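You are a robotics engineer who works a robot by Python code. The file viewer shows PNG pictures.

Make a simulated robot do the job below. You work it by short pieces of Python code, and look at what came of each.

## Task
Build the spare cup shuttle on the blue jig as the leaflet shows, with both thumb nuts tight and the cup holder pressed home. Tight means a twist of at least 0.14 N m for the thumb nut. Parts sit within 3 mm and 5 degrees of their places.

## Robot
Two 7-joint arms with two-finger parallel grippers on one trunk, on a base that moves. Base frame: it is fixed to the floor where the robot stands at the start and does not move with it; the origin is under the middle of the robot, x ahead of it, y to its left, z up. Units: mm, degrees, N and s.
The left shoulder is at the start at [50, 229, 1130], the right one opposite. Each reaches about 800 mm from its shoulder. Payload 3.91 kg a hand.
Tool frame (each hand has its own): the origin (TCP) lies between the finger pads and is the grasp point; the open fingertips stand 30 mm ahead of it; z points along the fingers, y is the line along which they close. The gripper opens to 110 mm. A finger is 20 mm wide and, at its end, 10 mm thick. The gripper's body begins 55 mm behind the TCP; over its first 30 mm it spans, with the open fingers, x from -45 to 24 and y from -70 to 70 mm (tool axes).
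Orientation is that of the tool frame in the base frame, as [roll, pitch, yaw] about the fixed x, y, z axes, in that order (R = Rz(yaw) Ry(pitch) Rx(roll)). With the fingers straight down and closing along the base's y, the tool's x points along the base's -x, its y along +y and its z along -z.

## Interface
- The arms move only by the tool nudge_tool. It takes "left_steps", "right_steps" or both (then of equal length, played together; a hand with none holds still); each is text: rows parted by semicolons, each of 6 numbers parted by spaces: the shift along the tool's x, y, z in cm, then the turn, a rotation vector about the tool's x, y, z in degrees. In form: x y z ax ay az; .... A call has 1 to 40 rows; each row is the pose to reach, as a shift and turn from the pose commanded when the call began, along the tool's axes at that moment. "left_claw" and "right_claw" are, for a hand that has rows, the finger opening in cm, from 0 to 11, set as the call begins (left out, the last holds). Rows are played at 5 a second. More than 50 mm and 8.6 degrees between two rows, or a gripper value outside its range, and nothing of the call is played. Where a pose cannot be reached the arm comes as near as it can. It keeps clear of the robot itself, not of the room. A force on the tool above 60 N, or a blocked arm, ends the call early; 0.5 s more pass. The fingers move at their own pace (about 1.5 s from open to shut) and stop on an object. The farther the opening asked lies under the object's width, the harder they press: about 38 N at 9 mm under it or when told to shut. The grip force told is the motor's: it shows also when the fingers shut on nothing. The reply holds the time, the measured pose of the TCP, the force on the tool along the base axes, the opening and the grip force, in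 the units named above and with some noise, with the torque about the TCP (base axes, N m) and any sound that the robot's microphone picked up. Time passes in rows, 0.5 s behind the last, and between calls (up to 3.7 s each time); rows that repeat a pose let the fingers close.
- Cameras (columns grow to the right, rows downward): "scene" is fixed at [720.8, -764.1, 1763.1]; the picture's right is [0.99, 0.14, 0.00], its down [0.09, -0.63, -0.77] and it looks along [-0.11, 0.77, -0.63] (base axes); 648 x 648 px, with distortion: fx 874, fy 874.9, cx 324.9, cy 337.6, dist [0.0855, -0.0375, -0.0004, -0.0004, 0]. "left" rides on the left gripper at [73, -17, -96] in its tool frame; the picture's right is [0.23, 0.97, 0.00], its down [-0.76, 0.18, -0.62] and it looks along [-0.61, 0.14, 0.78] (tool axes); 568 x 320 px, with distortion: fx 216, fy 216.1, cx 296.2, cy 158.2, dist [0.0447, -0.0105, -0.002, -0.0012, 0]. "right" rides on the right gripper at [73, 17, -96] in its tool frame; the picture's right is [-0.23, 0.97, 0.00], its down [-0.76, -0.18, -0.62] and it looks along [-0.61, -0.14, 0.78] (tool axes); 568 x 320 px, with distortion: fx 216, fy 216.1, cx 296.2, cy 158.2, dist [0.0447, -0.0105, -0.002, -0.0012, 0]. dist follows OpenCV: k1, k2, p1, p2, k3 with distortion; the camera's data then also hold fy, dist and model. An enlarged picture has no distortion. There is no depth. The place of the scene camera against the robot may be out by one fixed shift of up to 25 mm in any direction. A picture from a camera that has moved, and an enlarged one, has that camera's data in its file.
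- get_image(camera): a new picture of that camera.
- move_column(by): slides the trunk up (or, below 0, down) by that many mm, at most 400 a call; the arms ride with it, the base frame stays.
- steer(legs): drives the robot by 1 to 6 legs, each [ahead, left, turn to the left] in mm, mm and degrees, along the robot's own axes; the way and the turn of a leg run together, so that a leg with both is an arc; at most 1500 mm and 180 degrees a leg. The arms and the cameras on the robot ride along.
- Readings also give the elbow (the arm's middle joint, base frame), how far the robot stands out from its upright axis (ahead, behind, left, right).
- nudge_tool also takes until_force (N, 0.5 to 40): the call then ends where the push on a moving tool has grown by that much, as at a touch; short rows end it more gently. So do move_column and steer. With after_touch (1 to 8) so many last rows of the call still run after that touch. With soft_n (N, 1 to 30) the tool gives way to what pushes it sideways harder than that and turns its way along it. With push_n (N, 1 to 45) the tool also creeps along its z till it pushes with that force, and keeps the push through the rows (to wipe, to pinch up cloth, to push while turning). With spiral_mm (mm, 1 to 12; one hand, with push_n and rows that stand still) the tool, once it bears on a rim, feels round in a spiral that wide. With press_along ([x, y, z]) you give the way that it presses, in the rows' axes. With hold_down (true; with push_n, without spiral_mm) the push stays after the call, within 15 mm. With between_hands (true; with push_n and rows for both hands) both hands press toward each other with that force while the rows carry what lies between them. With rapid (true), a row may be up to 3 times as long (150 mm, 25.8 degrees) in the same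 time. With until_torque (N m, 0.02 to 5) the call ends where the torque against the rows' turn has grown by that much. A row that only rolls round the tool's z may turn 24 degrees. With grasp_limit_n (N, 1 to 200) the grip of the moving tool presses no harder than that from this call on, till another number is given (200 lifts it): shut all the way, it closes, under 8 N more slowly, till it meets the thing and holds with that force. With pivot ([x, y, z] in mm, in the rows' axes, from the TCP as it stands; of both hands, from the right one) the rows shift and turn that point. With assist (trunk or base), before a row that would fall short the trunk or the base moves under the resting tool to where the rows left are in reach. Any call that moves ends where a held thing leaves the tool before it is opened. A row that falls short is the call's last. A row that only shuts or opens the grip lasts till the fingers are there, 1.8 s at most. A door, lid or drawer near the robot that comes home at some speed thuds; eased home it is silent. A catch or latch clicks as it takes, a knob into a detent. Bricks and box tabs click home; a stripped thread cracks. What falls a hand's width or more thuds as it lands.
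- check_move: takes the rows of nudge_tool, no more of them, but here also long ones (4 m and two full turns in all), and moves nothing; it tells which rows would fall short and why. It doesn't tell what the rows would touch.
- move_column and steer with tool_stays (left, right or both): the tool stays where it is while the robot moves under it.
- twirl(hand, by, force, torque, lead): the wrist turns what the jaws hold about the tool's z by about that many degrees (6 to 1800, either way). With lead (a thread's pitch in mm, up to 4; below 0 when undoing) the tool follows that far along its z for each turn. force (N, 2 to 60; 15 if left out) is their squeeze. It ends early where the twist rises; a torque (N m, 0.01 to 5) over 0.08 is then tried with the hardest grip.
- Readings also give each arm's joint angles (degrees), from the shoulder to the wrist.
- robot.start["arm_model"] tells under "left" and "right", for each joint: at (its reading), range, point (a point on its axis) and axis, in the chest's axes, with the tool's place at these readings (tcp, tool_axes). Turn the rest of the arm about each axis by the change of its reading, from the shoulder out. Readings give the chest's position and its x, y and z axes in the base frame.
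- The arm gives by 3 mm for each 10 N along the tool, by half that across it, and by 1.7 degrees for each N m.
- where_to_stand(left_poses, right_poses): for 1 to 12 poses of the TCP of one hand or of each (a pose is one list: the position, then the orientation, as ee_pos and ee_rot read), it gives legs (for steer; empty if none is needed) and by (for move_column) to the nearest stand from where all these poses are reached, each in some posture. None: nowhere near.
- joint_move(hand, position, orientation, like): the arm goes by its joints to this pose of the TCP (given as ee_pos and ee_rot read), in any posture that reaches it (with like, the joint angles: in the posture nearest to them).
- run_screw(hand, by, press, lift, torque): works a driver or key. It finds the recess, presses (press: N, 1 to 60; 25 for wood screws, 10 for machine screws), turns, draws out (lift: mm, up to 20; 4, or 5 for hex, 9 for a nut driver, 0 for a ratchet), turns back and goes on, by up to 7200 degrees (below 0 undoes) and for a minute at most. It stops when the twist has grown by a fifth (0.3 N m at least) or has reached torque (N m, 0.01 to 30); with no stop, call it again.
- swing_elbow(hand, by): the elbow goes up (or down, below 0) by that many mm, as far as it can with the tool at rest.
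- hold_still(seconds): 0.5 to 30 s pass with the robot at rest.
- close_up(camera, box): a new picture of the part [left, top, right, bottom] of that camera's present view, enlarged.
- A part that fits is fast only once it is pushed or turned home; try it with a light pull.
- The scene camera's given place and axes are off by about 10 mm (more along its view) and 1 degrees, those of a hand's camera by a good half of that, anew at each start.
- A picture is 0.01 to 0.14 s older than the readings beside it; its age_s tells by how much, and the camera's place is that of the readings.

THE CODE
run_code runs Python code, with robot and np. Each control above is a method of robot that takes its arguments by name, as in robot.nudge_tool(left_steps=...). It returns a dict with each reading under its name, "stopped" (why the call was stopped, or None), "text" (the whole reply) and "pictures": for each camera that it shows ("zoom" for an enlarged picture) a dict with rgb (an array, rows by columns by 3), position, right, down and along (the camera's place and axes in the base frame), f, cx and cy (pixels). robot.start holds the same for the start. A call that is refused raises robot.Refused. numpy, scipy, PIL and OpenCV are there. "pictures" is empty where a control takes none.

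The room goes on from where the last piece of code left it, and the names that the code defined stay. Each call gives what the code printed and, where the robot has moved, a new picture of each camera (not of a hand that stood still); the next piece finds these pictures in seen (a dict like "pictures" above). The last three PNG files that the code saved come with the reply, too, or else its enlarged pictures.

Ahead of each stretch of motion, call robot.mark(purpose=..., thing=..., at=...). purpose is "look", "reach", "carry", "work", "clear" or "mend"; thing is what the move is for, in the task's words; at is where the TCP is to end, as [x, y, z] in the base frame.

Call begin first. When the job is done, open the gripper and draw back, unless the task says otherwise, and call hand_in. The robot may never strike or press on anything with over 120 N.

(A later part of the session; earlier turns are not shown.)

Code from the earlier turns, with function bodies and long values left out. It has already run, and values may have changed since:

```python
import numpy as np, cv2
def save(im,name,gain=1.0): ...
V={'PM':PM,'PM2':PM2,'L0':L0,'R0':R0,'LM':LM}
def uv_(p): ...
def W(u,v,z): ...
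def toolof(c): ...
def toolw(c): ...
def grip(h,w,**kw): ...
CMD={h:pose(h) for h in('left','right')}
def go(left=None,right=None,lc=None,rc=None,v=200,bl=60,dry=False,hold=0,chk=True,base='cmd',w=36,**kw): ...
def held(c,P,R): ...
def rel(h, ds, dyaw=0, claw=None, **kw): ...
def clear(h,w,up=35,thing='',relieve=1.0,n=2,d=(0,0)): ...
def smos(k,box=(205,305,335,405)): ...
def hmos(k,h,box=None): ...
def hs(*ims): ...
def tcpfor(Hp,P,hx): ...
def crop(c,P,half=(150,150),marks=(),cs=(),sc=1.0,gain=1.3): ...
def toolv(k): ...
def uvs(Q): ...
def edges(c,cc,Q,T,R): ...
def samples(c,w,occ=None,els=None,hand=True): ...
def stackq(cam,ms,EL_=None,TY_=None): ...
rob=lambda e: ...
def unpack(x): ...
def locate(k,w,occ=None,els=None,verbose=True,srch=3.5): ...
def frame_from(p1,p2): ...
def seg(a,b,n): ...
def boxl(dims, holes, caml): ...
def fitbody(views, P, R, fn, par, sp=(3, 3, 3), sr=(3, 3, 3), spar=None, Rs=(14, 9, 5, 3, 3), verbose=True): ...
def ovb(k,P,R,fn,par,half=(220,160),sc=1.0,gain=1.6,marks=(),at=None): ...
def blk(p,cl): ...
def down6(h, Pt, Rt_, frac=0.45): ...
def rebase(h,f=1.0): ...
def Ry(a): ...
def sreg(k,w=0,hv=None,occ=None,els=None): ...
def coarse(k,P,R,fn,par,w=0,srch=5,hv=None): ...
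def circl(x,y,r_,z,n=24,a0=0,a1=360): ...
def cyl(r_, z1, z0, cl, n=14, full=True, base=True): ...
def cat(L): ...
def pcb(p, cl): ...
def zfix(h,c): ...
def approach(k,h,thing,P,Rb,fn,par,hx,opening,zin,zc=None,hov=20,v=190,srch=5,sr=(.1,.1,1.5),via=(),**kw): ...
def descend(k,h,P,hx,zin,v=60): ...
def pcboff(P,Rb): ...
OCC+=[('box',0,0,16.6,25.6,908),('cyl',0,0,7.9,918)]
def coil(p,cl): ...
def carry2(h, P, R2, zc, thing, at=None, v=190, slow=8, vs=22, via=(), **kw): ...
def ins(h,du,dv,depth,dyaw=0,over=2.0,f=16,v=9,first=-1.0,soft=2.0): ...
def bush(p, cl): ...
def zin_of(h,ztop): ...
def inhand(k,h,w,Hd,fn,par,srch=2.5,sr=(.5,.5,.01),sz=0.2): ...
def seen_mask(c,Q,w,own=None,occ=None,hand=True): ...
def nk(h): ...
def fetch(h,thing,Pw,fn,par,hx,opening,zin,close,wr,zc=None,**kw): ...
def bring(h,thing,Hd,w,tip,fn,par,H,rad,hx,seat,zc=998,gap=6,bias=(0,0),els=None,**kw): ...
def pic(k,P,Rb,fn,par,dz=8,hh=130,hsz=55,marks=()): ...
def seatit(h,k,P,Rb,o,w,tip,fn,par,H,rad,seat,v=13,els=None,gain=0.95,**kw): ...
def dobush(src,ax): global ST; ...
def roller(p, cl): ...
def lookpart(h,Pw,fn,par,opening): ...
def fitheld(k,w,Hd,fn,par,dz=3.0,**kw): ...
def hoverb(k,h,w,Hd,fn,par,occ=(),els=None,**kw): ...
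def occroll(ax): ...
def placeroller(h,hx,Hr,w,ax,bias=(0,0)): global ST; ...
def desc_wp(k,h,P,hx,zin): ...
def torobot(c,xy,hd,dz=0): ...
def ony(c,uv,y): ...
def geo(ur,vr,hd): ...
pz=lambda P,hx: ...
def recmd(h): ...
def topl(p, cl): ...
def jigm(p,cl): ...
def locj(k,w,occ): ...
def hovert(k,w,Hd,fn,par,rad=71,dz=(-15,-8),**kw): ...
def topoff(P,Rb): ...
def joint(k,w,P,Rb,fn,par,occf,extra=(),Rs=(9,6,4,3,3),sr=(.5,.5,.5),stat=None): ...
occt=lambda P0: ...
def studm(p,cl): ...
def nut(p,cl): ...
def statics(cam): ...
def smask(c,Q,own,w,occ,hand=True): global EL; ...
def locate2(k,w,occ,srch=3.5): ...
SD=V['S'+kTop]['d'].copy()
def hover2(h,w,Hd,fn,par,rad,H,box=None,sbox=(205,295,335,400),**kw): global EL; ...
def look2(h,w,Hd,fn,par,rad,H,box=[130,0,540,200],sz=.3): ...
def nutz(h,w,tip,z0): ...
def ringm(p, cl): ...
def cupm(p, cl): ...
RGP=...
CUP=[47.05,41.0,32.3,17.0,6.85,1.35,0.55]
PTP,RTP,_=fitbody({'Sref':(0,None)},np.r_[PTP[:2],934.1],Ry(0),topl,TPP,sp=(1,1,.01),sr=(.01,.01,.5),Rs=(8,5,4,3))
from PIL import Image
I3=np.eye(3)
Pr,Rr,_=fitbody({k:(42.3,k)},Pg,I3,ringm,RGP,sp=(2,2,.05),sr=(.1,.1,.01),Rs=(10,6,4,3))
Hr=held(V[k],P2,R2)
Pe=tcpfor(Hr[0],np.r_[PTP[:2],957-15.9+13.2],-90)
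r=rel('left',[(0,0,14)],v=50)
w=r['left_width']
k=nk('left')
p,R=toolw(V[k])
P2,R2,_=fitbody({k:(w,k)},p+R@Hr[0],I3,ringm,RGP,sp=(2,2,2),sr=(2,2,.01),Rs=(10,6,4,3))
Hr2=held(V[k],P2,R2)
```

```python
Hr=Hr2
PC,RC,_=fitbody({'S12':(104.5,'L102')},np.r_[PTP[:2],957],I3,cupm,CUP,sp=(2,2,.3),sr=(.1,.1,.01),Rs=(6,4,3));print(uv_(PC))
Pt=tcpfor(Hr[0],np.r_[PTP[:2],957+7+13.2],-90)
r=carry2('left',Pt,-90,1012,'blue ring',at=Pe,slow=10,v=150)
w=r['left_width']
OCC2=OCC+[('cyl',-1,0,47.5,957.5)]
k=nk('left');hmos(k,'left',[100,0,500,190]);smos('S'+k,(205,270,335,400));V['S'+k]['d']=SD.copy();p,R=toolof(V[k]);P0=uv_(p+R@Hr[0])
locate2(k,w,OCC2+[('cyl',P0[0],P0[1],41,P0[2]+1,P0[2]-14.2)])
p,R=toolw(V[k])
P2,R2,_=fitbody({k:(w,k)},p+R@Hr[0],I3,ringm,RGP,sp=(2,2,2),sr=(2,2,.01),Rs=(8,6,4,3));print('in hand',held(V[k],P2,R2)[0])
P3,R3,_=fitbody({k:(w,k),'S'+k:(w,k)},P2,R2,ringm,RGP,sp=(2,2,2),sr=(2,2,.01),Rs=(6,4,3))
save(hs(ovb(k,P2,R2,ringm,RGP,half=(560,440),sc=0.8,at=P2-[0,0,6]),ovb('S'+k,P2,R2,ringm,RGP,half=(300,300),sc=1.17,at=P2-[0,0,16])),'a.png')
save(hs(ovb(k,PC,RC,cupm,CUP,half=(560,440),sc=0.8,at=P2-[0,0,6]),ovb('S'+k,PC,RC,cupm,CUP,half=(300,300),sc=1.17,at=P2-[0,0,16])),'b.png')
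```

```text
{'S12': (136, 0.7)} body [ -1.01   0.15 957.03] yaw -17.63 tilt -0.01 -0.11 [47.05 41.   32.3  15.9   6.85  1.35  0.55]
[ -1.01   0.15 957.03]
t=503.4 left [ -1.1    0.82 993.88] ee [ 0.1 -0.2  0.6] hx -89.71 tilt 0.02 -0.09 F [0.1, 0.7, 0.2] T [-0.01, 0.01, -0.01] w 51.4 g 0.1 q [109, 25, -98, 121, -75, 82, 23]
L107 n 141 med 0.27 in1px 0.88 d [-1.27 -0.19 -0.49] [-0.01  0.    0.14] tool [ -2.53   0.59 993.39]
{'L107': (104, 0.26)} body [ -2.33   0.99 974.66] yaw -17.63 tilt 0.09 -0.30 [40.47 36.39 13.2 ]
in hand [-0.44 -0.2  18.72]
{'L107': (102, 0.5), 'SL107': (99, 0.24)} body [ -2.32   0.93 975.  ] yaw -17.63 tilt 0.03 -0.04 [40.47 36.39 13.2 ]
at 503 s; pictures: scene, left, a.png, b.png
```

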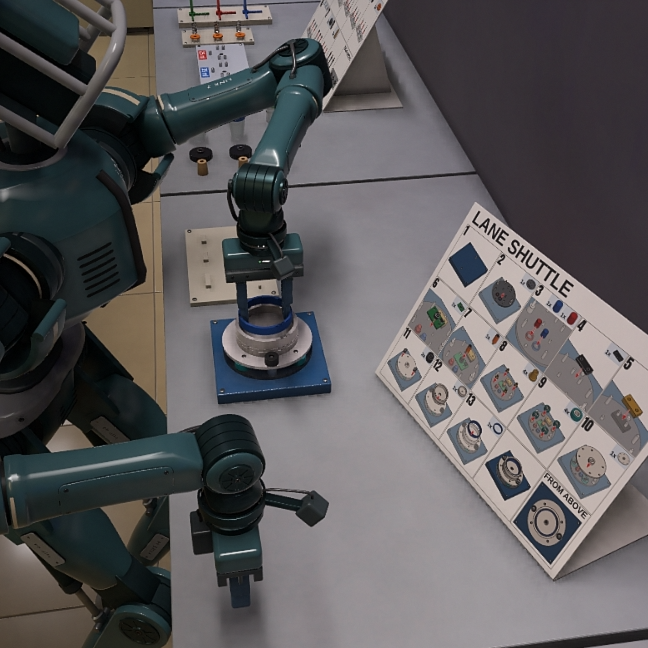

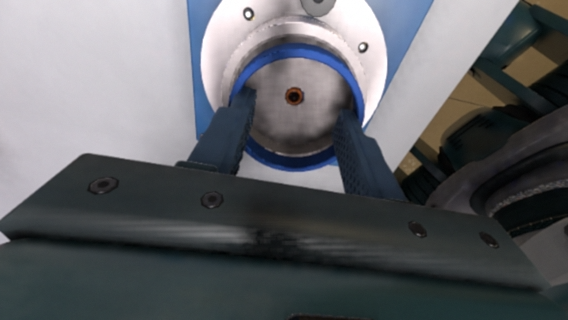

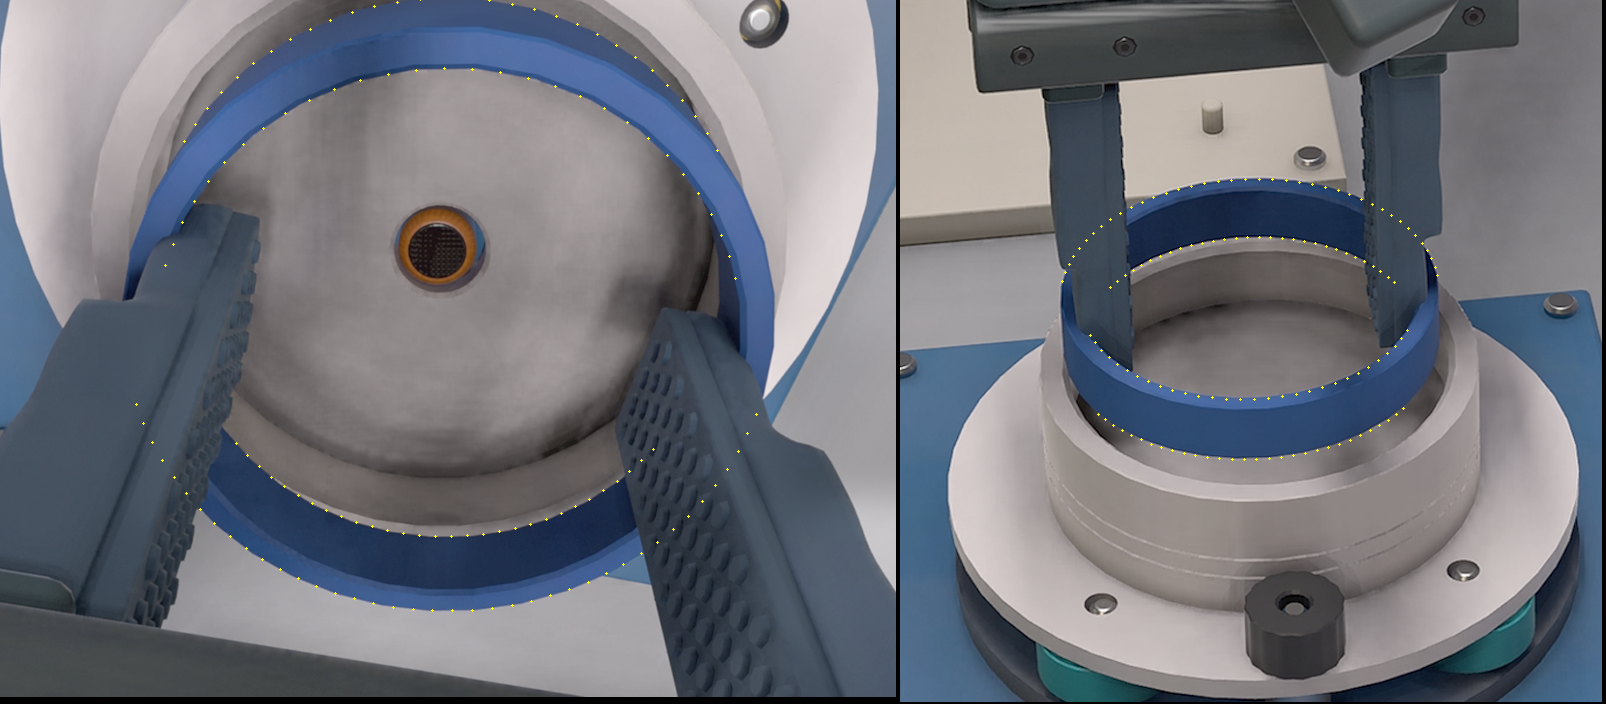

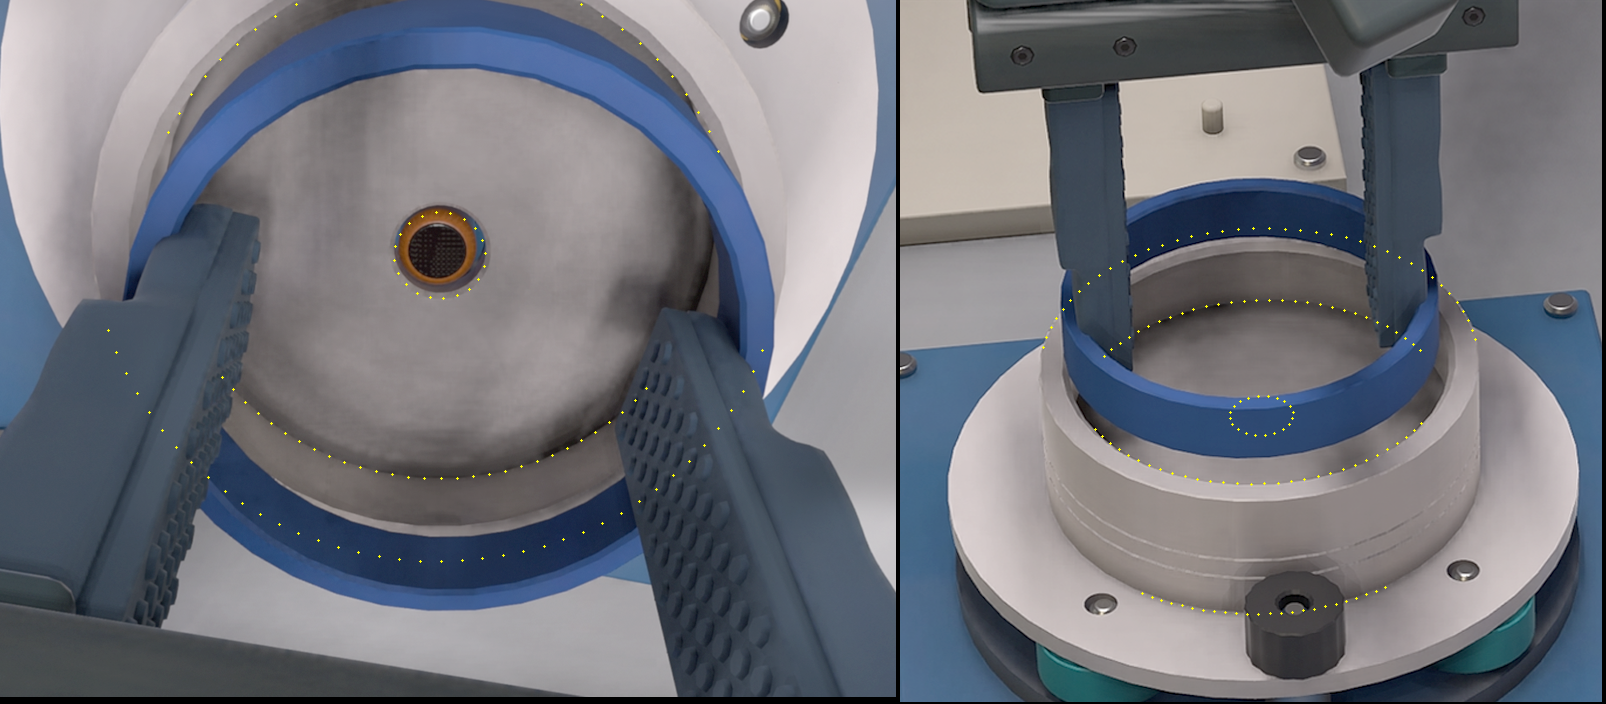

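```python
d=uv_(PC)-uv_(P3);dep=uv_(P3)[2]-13.2-(957-15.9);print(d,dep)
r=rel('left',[(d[0],d[1],-1.2),(d[0],d[1],-dep-2.0)],v=11,bl=0.8,soft_n=2,until_force=8)
w=r['left_width']
def ringlook(w,P0=None):
    k=nk('left');hmos(k,'left',[100,0,500,190]);smos('S'+k,(205,270,335,400));V['S'+k]['d']=SD.copy()
    locate2(k,w,OCC2);p,R=toolw(V[k])
    P2,R2,_=fitbody({k:(w,k)},p+R@Hr[0] if P0 is None else P0,I3,ringm,RGP,sp=(2,2,2),sr=(2,2,.01),Rs=(8,6,4,3));print('in hand',held(V[k],P2,R2)[0])
    save(hs(ovb(k,P2,R2,ringm,RGP,half=(560,440),sc=0.8,at=P2-[0,0,6]),ovb('S'+k,P2,R2,ringm,RGP,half=(300,300),sc=1.17,at=P2-[0,0,10])),'a.png');return k,P2,R2
k,P2,R2=ringlook(w)
```

```text
[  1.31  -0.78 -17.97] 20.695150621168068
t=506.3 left [  0.73  -0.37 972.93] ee [-0.9 -1.7  0.1] hx -89.67 tilt 0.05 -0.12 F [0.8, -0.1, 3.1] T [0.09, 0.06, 0.01] w 51.4 g 0.0 q [106, 25, -100, 121, -78, 80, 23]
   err [ 0.61  0.92 -0.29] yaw 0.33
L108 n 129 med 0.49 in1px 0.87 d [-1.62 -0.28 -0.62] [-0.01  0.01  0.1 ] tool [ -1.03  -0.69 972.3 ]
{'L108': (77, 0.34)} body [ -0.82  -0.33 953.74] yaw -17.63 tilt 0.10 -0.10 [40.47 36.39 13.2 ]
in hand [-0.4  -0.21 18.56]
at 506 s; pictures: scene, left, a.png
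```

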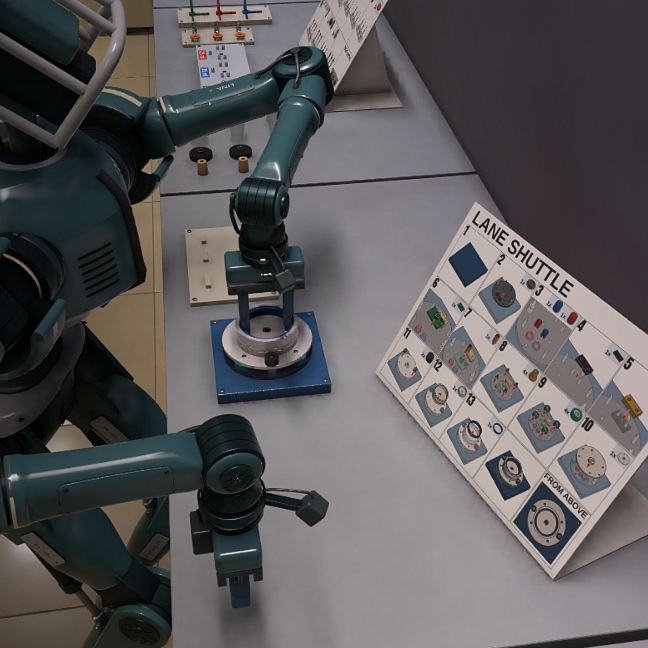

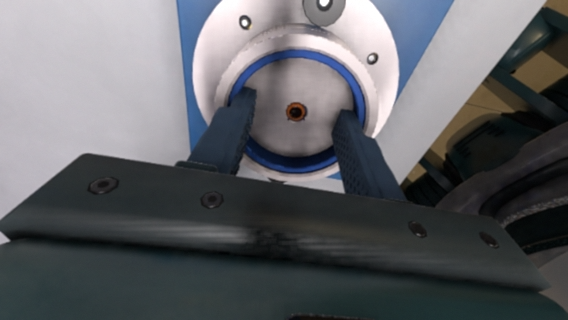

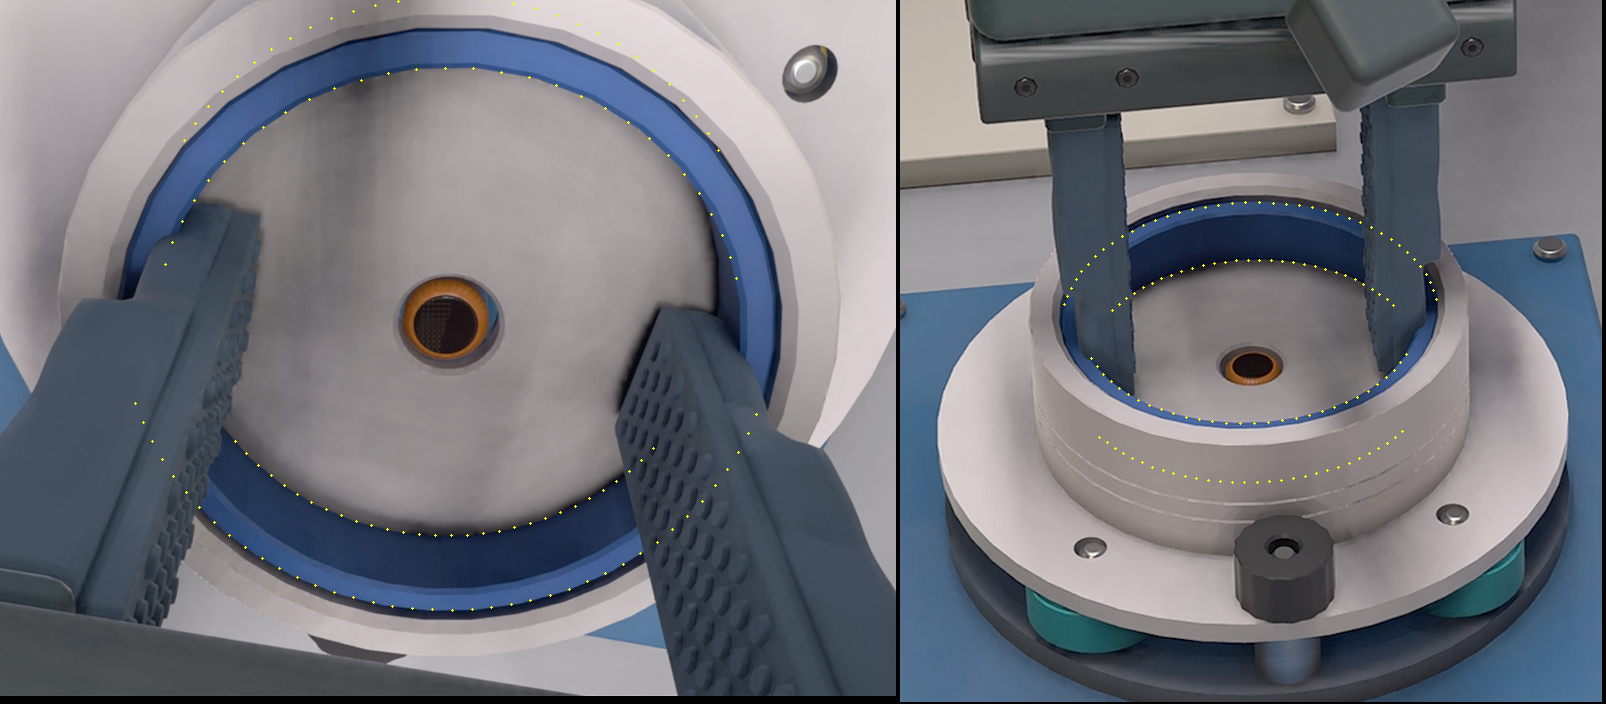

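```python
recmd('left');CMD['left']=(CMD['left'][0]-[0,0,1.0],CMD['left'][1])
r=clear('left',42,up=48,thing='blue ring',relieve=0.8)
k,P4,R4=ringlook(r['left_width'],P0=P2)
```

```text
t=508.3 left [  -0.92    0.94 1020.24] ee [ 0.  -0.6  0.9] hx -89.62 tilt 0.09 -0.34 F [0.5, 0.4, 0.0] T [-0.01, 0.02, 0.0] w 41.4 g 0.1 q [111, 26, -95, 119, -72, 85, 22]
L109 n 167 med 0.34 in1px 0.87 d [ 0.06 -0.28 -0.26] [0.03 0.02 0.08] tool [  -0.97    0.69 1020.02]
{'L109': (92, 0.25)} body [ -0.88  -0.18 953.33] yaw -17.63 tilt 0.08 -0.24 [40.47 36.39 13.2 ]
in hand [ 0.51  0.01 66.69]
at 508 s; pictures: scene, left, a.png
```

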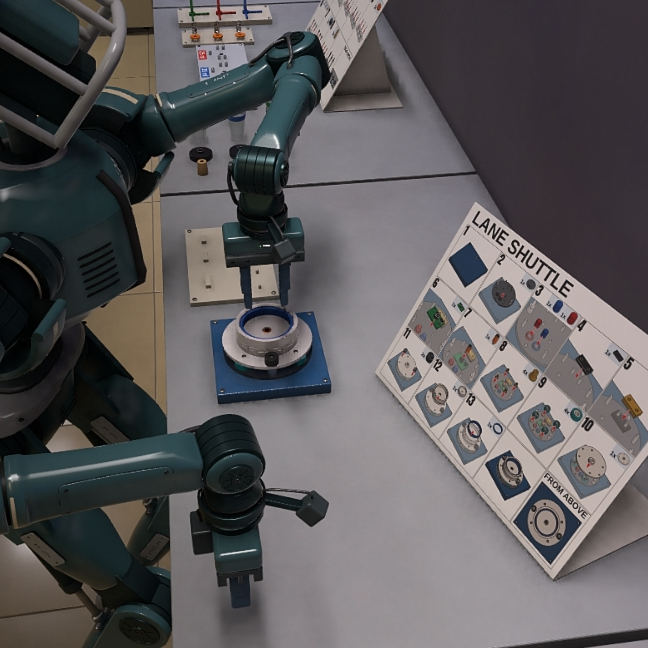

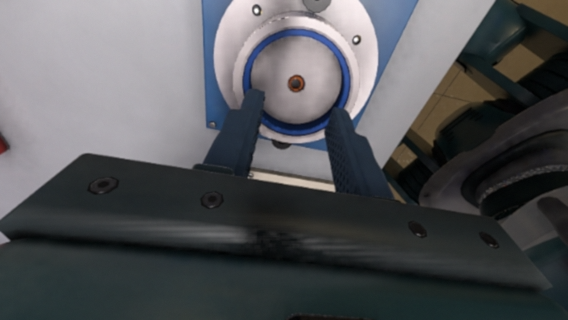

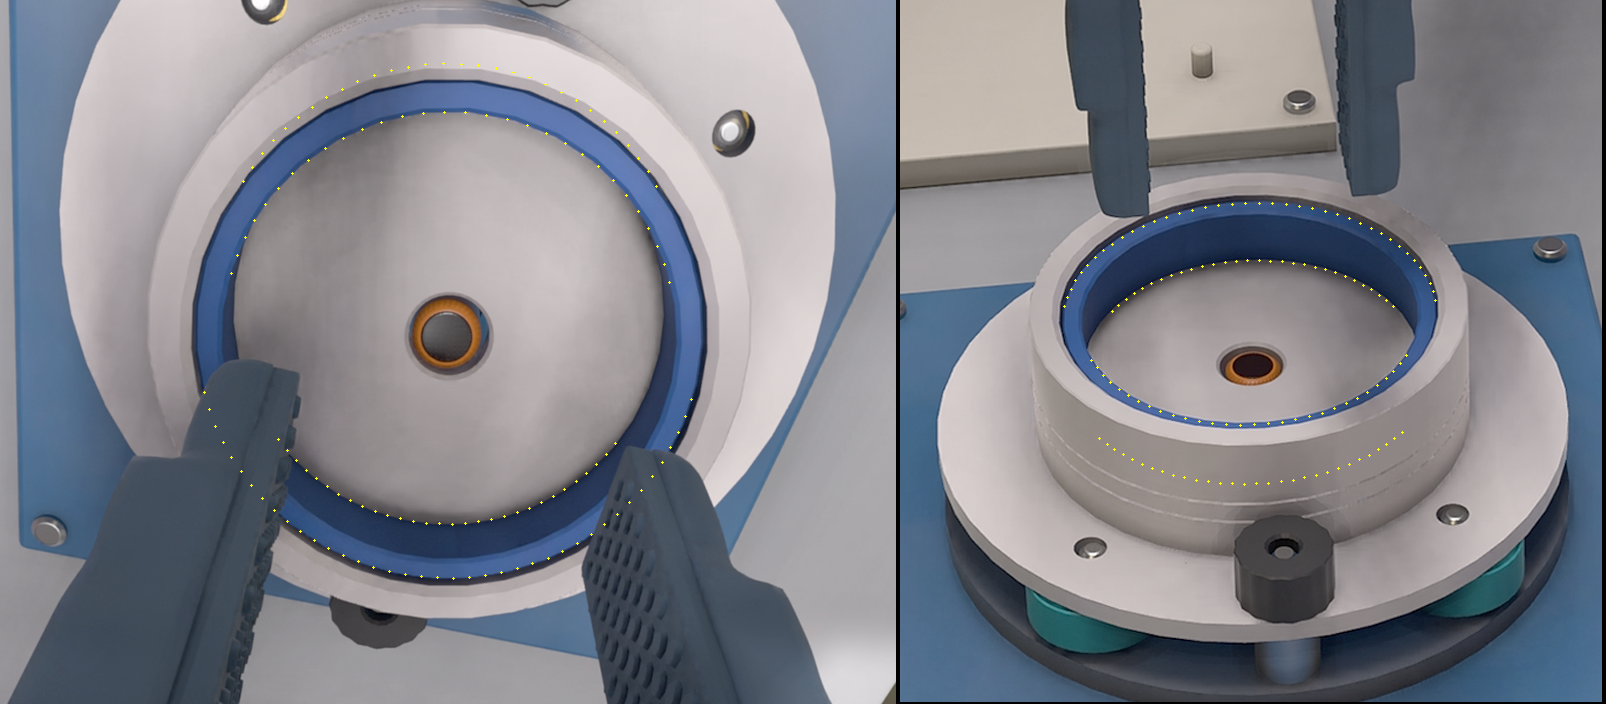

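```python
a=robot.close_up(camera='scene',box=[480,440,600,560])['pictures']['zoom']['rgb']
b=robot.close_up(camera='scene',box=[400,375,520,495])['pictures']['zoom']['rgb']
save(hs(a,b),'a.png')
c=robot.close_up(camera='left',box=[0,80,160,240])['pictures']['zoom']
save(c['rgb'],'b.png')
```

```text
at 508 s; pictures: a.png, b.png
```

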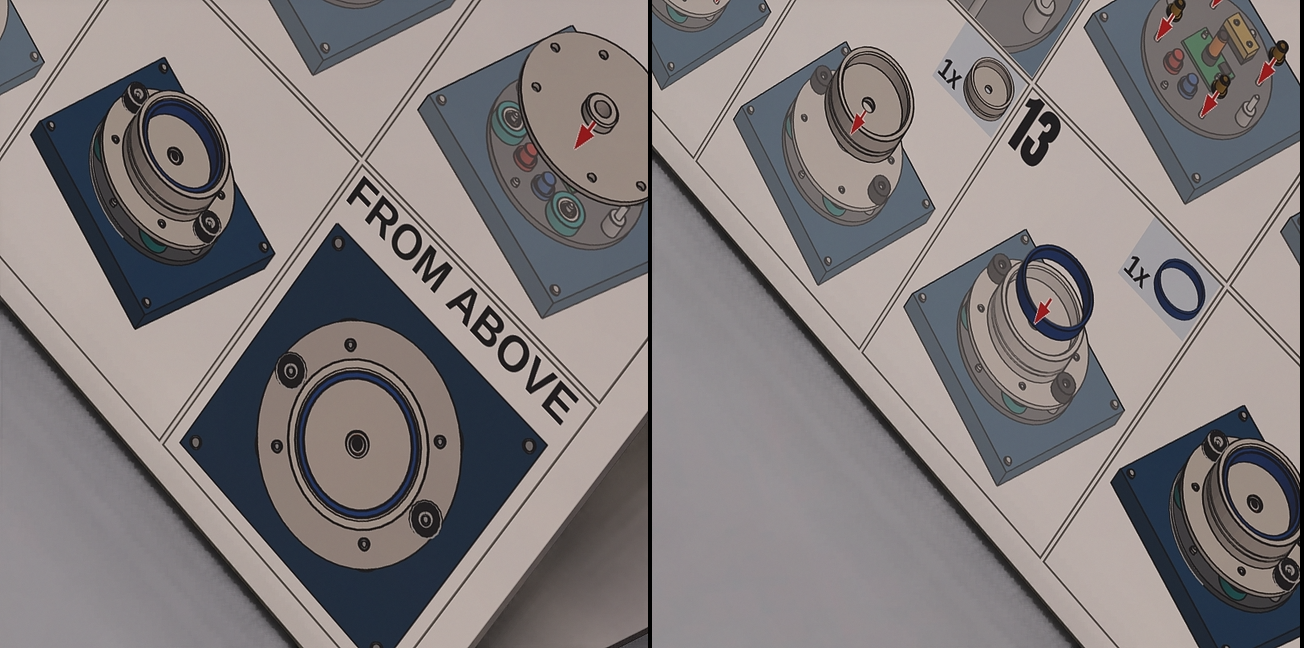

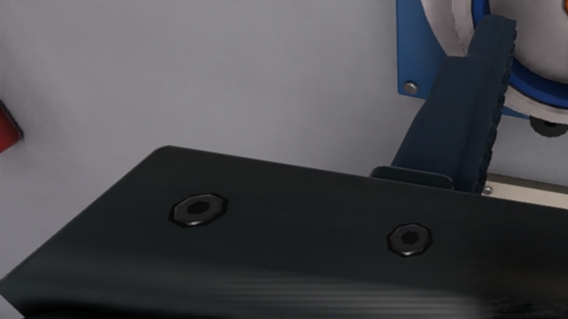

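```python
Pf=W(-30,190,1075)
robot.mark(purpose='clear',thing='cup shuttle',at=Pf.round(0).tolist())
r=go(left=[(W(-8,40,1065),-90),(Pf,-90)],lc=80,v=160,bl=40)
smos('Sfin',(200,270,340,410));V['Sfin']['d']=SD.copy()
Pc_,Rc_,_=fitbody({'Sfin':(80,k)},PC,I3,cupm,CUP,sp=(2,2,.3),sr=(.1,.1,.01),Rs=(6,4,3))
save(crop(V['Sfin'],W(0,0,920),(420,400),sc=1.3,gain=1.5),'a.png')
print(r['text'])
```

```text
t=510.7 left [ -31.56  192.86 1074.36] ee [ 0.6 -0.5 -0.4] hx -90.35 tilt -0.05 -0.27 F [-0.2, -0.6, 0.2] T [0.0, 0.01, -0.01] w 80.6 g 0.1 q [119, 66, -84, 144, -56, 99, 10]
   err [-1.56  2.86 -0.64] yaw -0.35
{'Sfin': (114, 0.5)} body [ -1.08  -0.08 957.05] yaw -17.63 tilt -0.00 -0.08 [47.05 41.   32.3  15.9   6.85  1.35  0.55]
time: 510.7
left_ee_pos: [405.7, 438.0, 1074.0]
left_ee_rot: [-180.0, -0.1, -72.8]
left_ft_force: [-0.2, -0.6, 0.2]
left_wrist_torque: [0.0, 0.01, -0.01]
left_width: 80.6
left_gripper_force: 0.1
left_joint angles: [119.3, 66.1, -83.8, 143.7, -56.1, 99.0, 10.2]
left_elbow: [353.9, 727.7, 1206.0]
right_ee_pos: [550.5, -180.4, 956.4]
right_ee_rot: [-179.6, 0.1, 18.8]
right_ft_force: [-0.2, 0.1, 0.5]
right_wrist_torque: [0.02, 0.01, 0.0]
right_width: 31.6
right_gripper_force: 0.1
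right_joint angles: [122.9, 76.1, -125.6, 108.0, -83.6, 84.5, 8.6]
right_elbow: [277.6, -302.1, 1173.4]
left joints allow a turn about the tool's z of: [190.0, -170.0]
trunk travel left (down, up): [-353.0, 150.0]
robot x, y, heading: [165.6, 228.4, -1.9]
stands out: [501.0, 295.0, 563.0, 591.0]
chest position: [162.7, 229.8, 1132.5]
chest axes: [[0.9994, -0.0333, 0.0], [0.0333, 0.9994, -0.0001], [0.0, 0.0001, 1.0]]
at 511 s; pictures: scene, left, a.png
```

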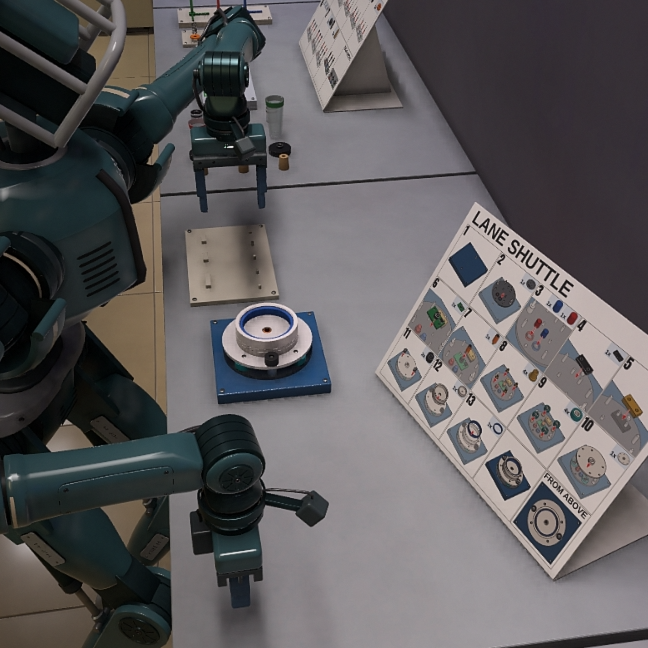

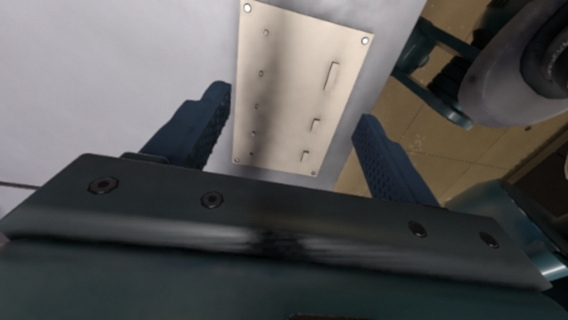

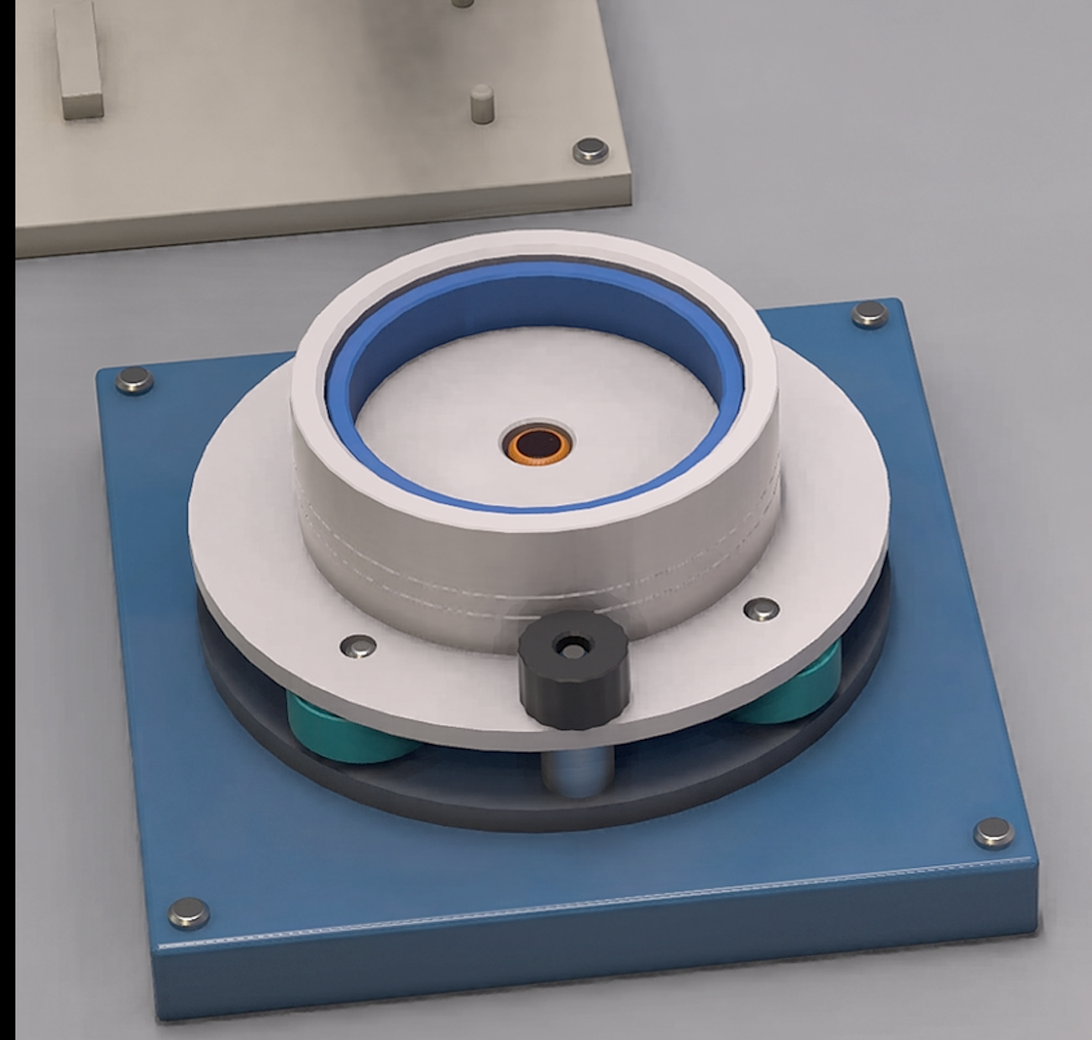

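```python
a=robot.start['pictures']['scene']['rgb'];b=robot.get_image(camera='scene')['pictures']['scene']['rgb']
Image.fromarray(np.hstack([a,b])).resize((1814,907)).save('a.png')
```

```text
at 511 s; pictures: a.png
```

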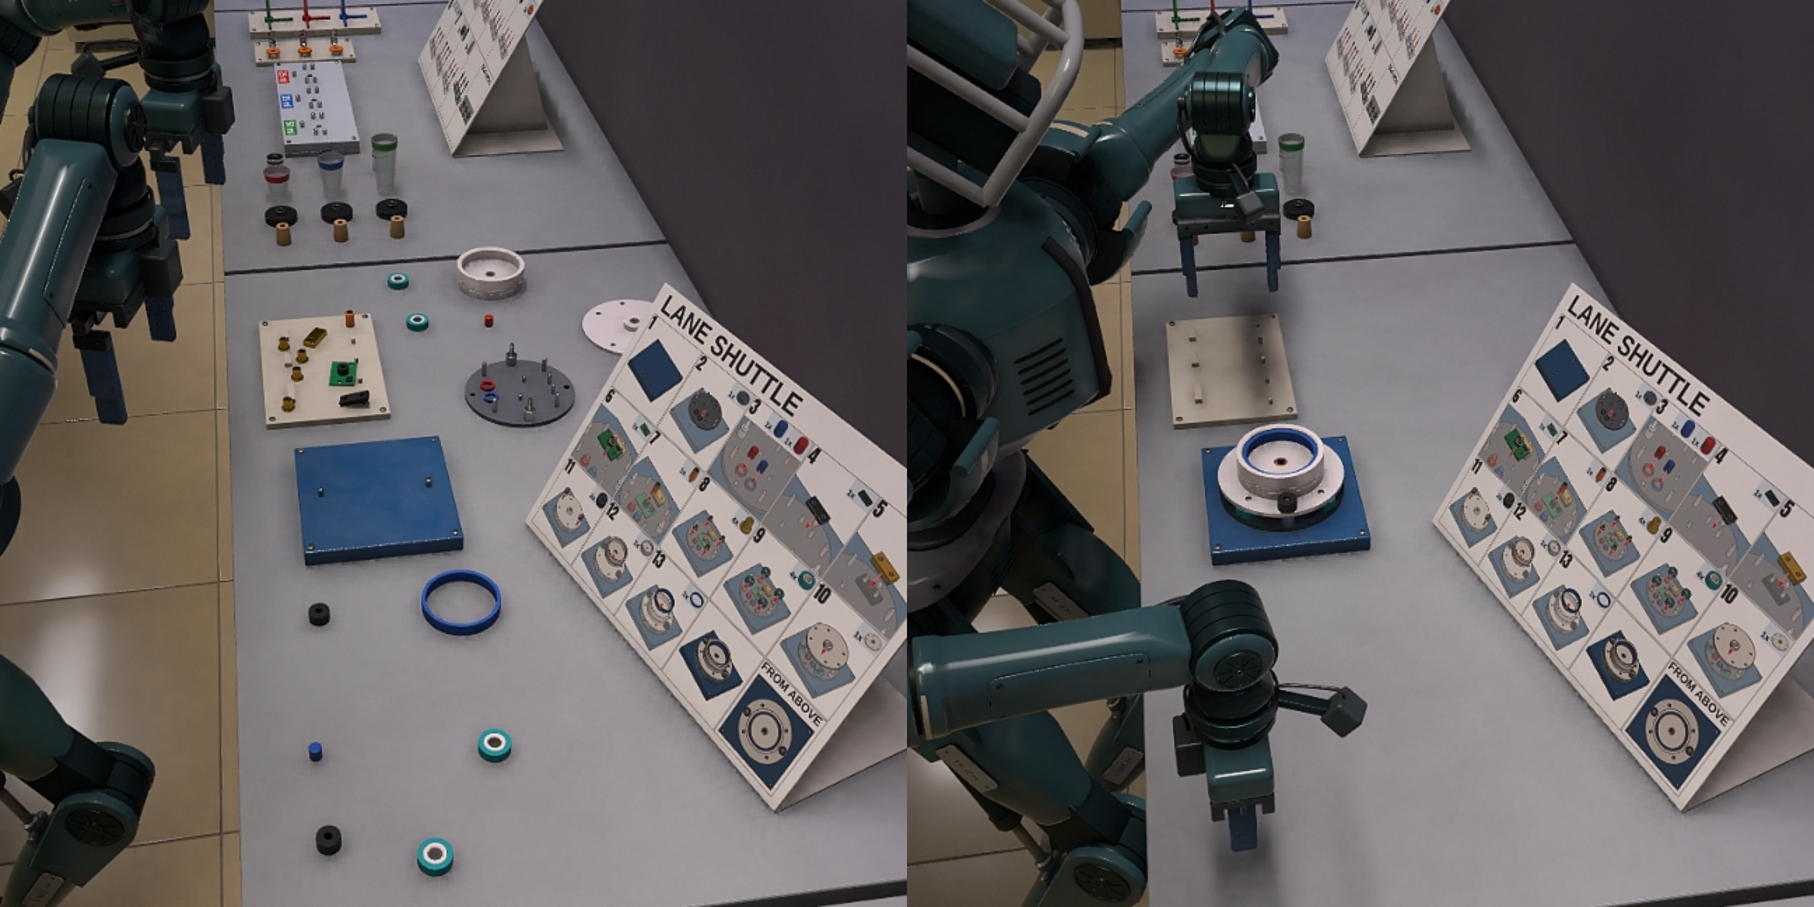

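Request:
hand_in()

```text
Handed in.
```

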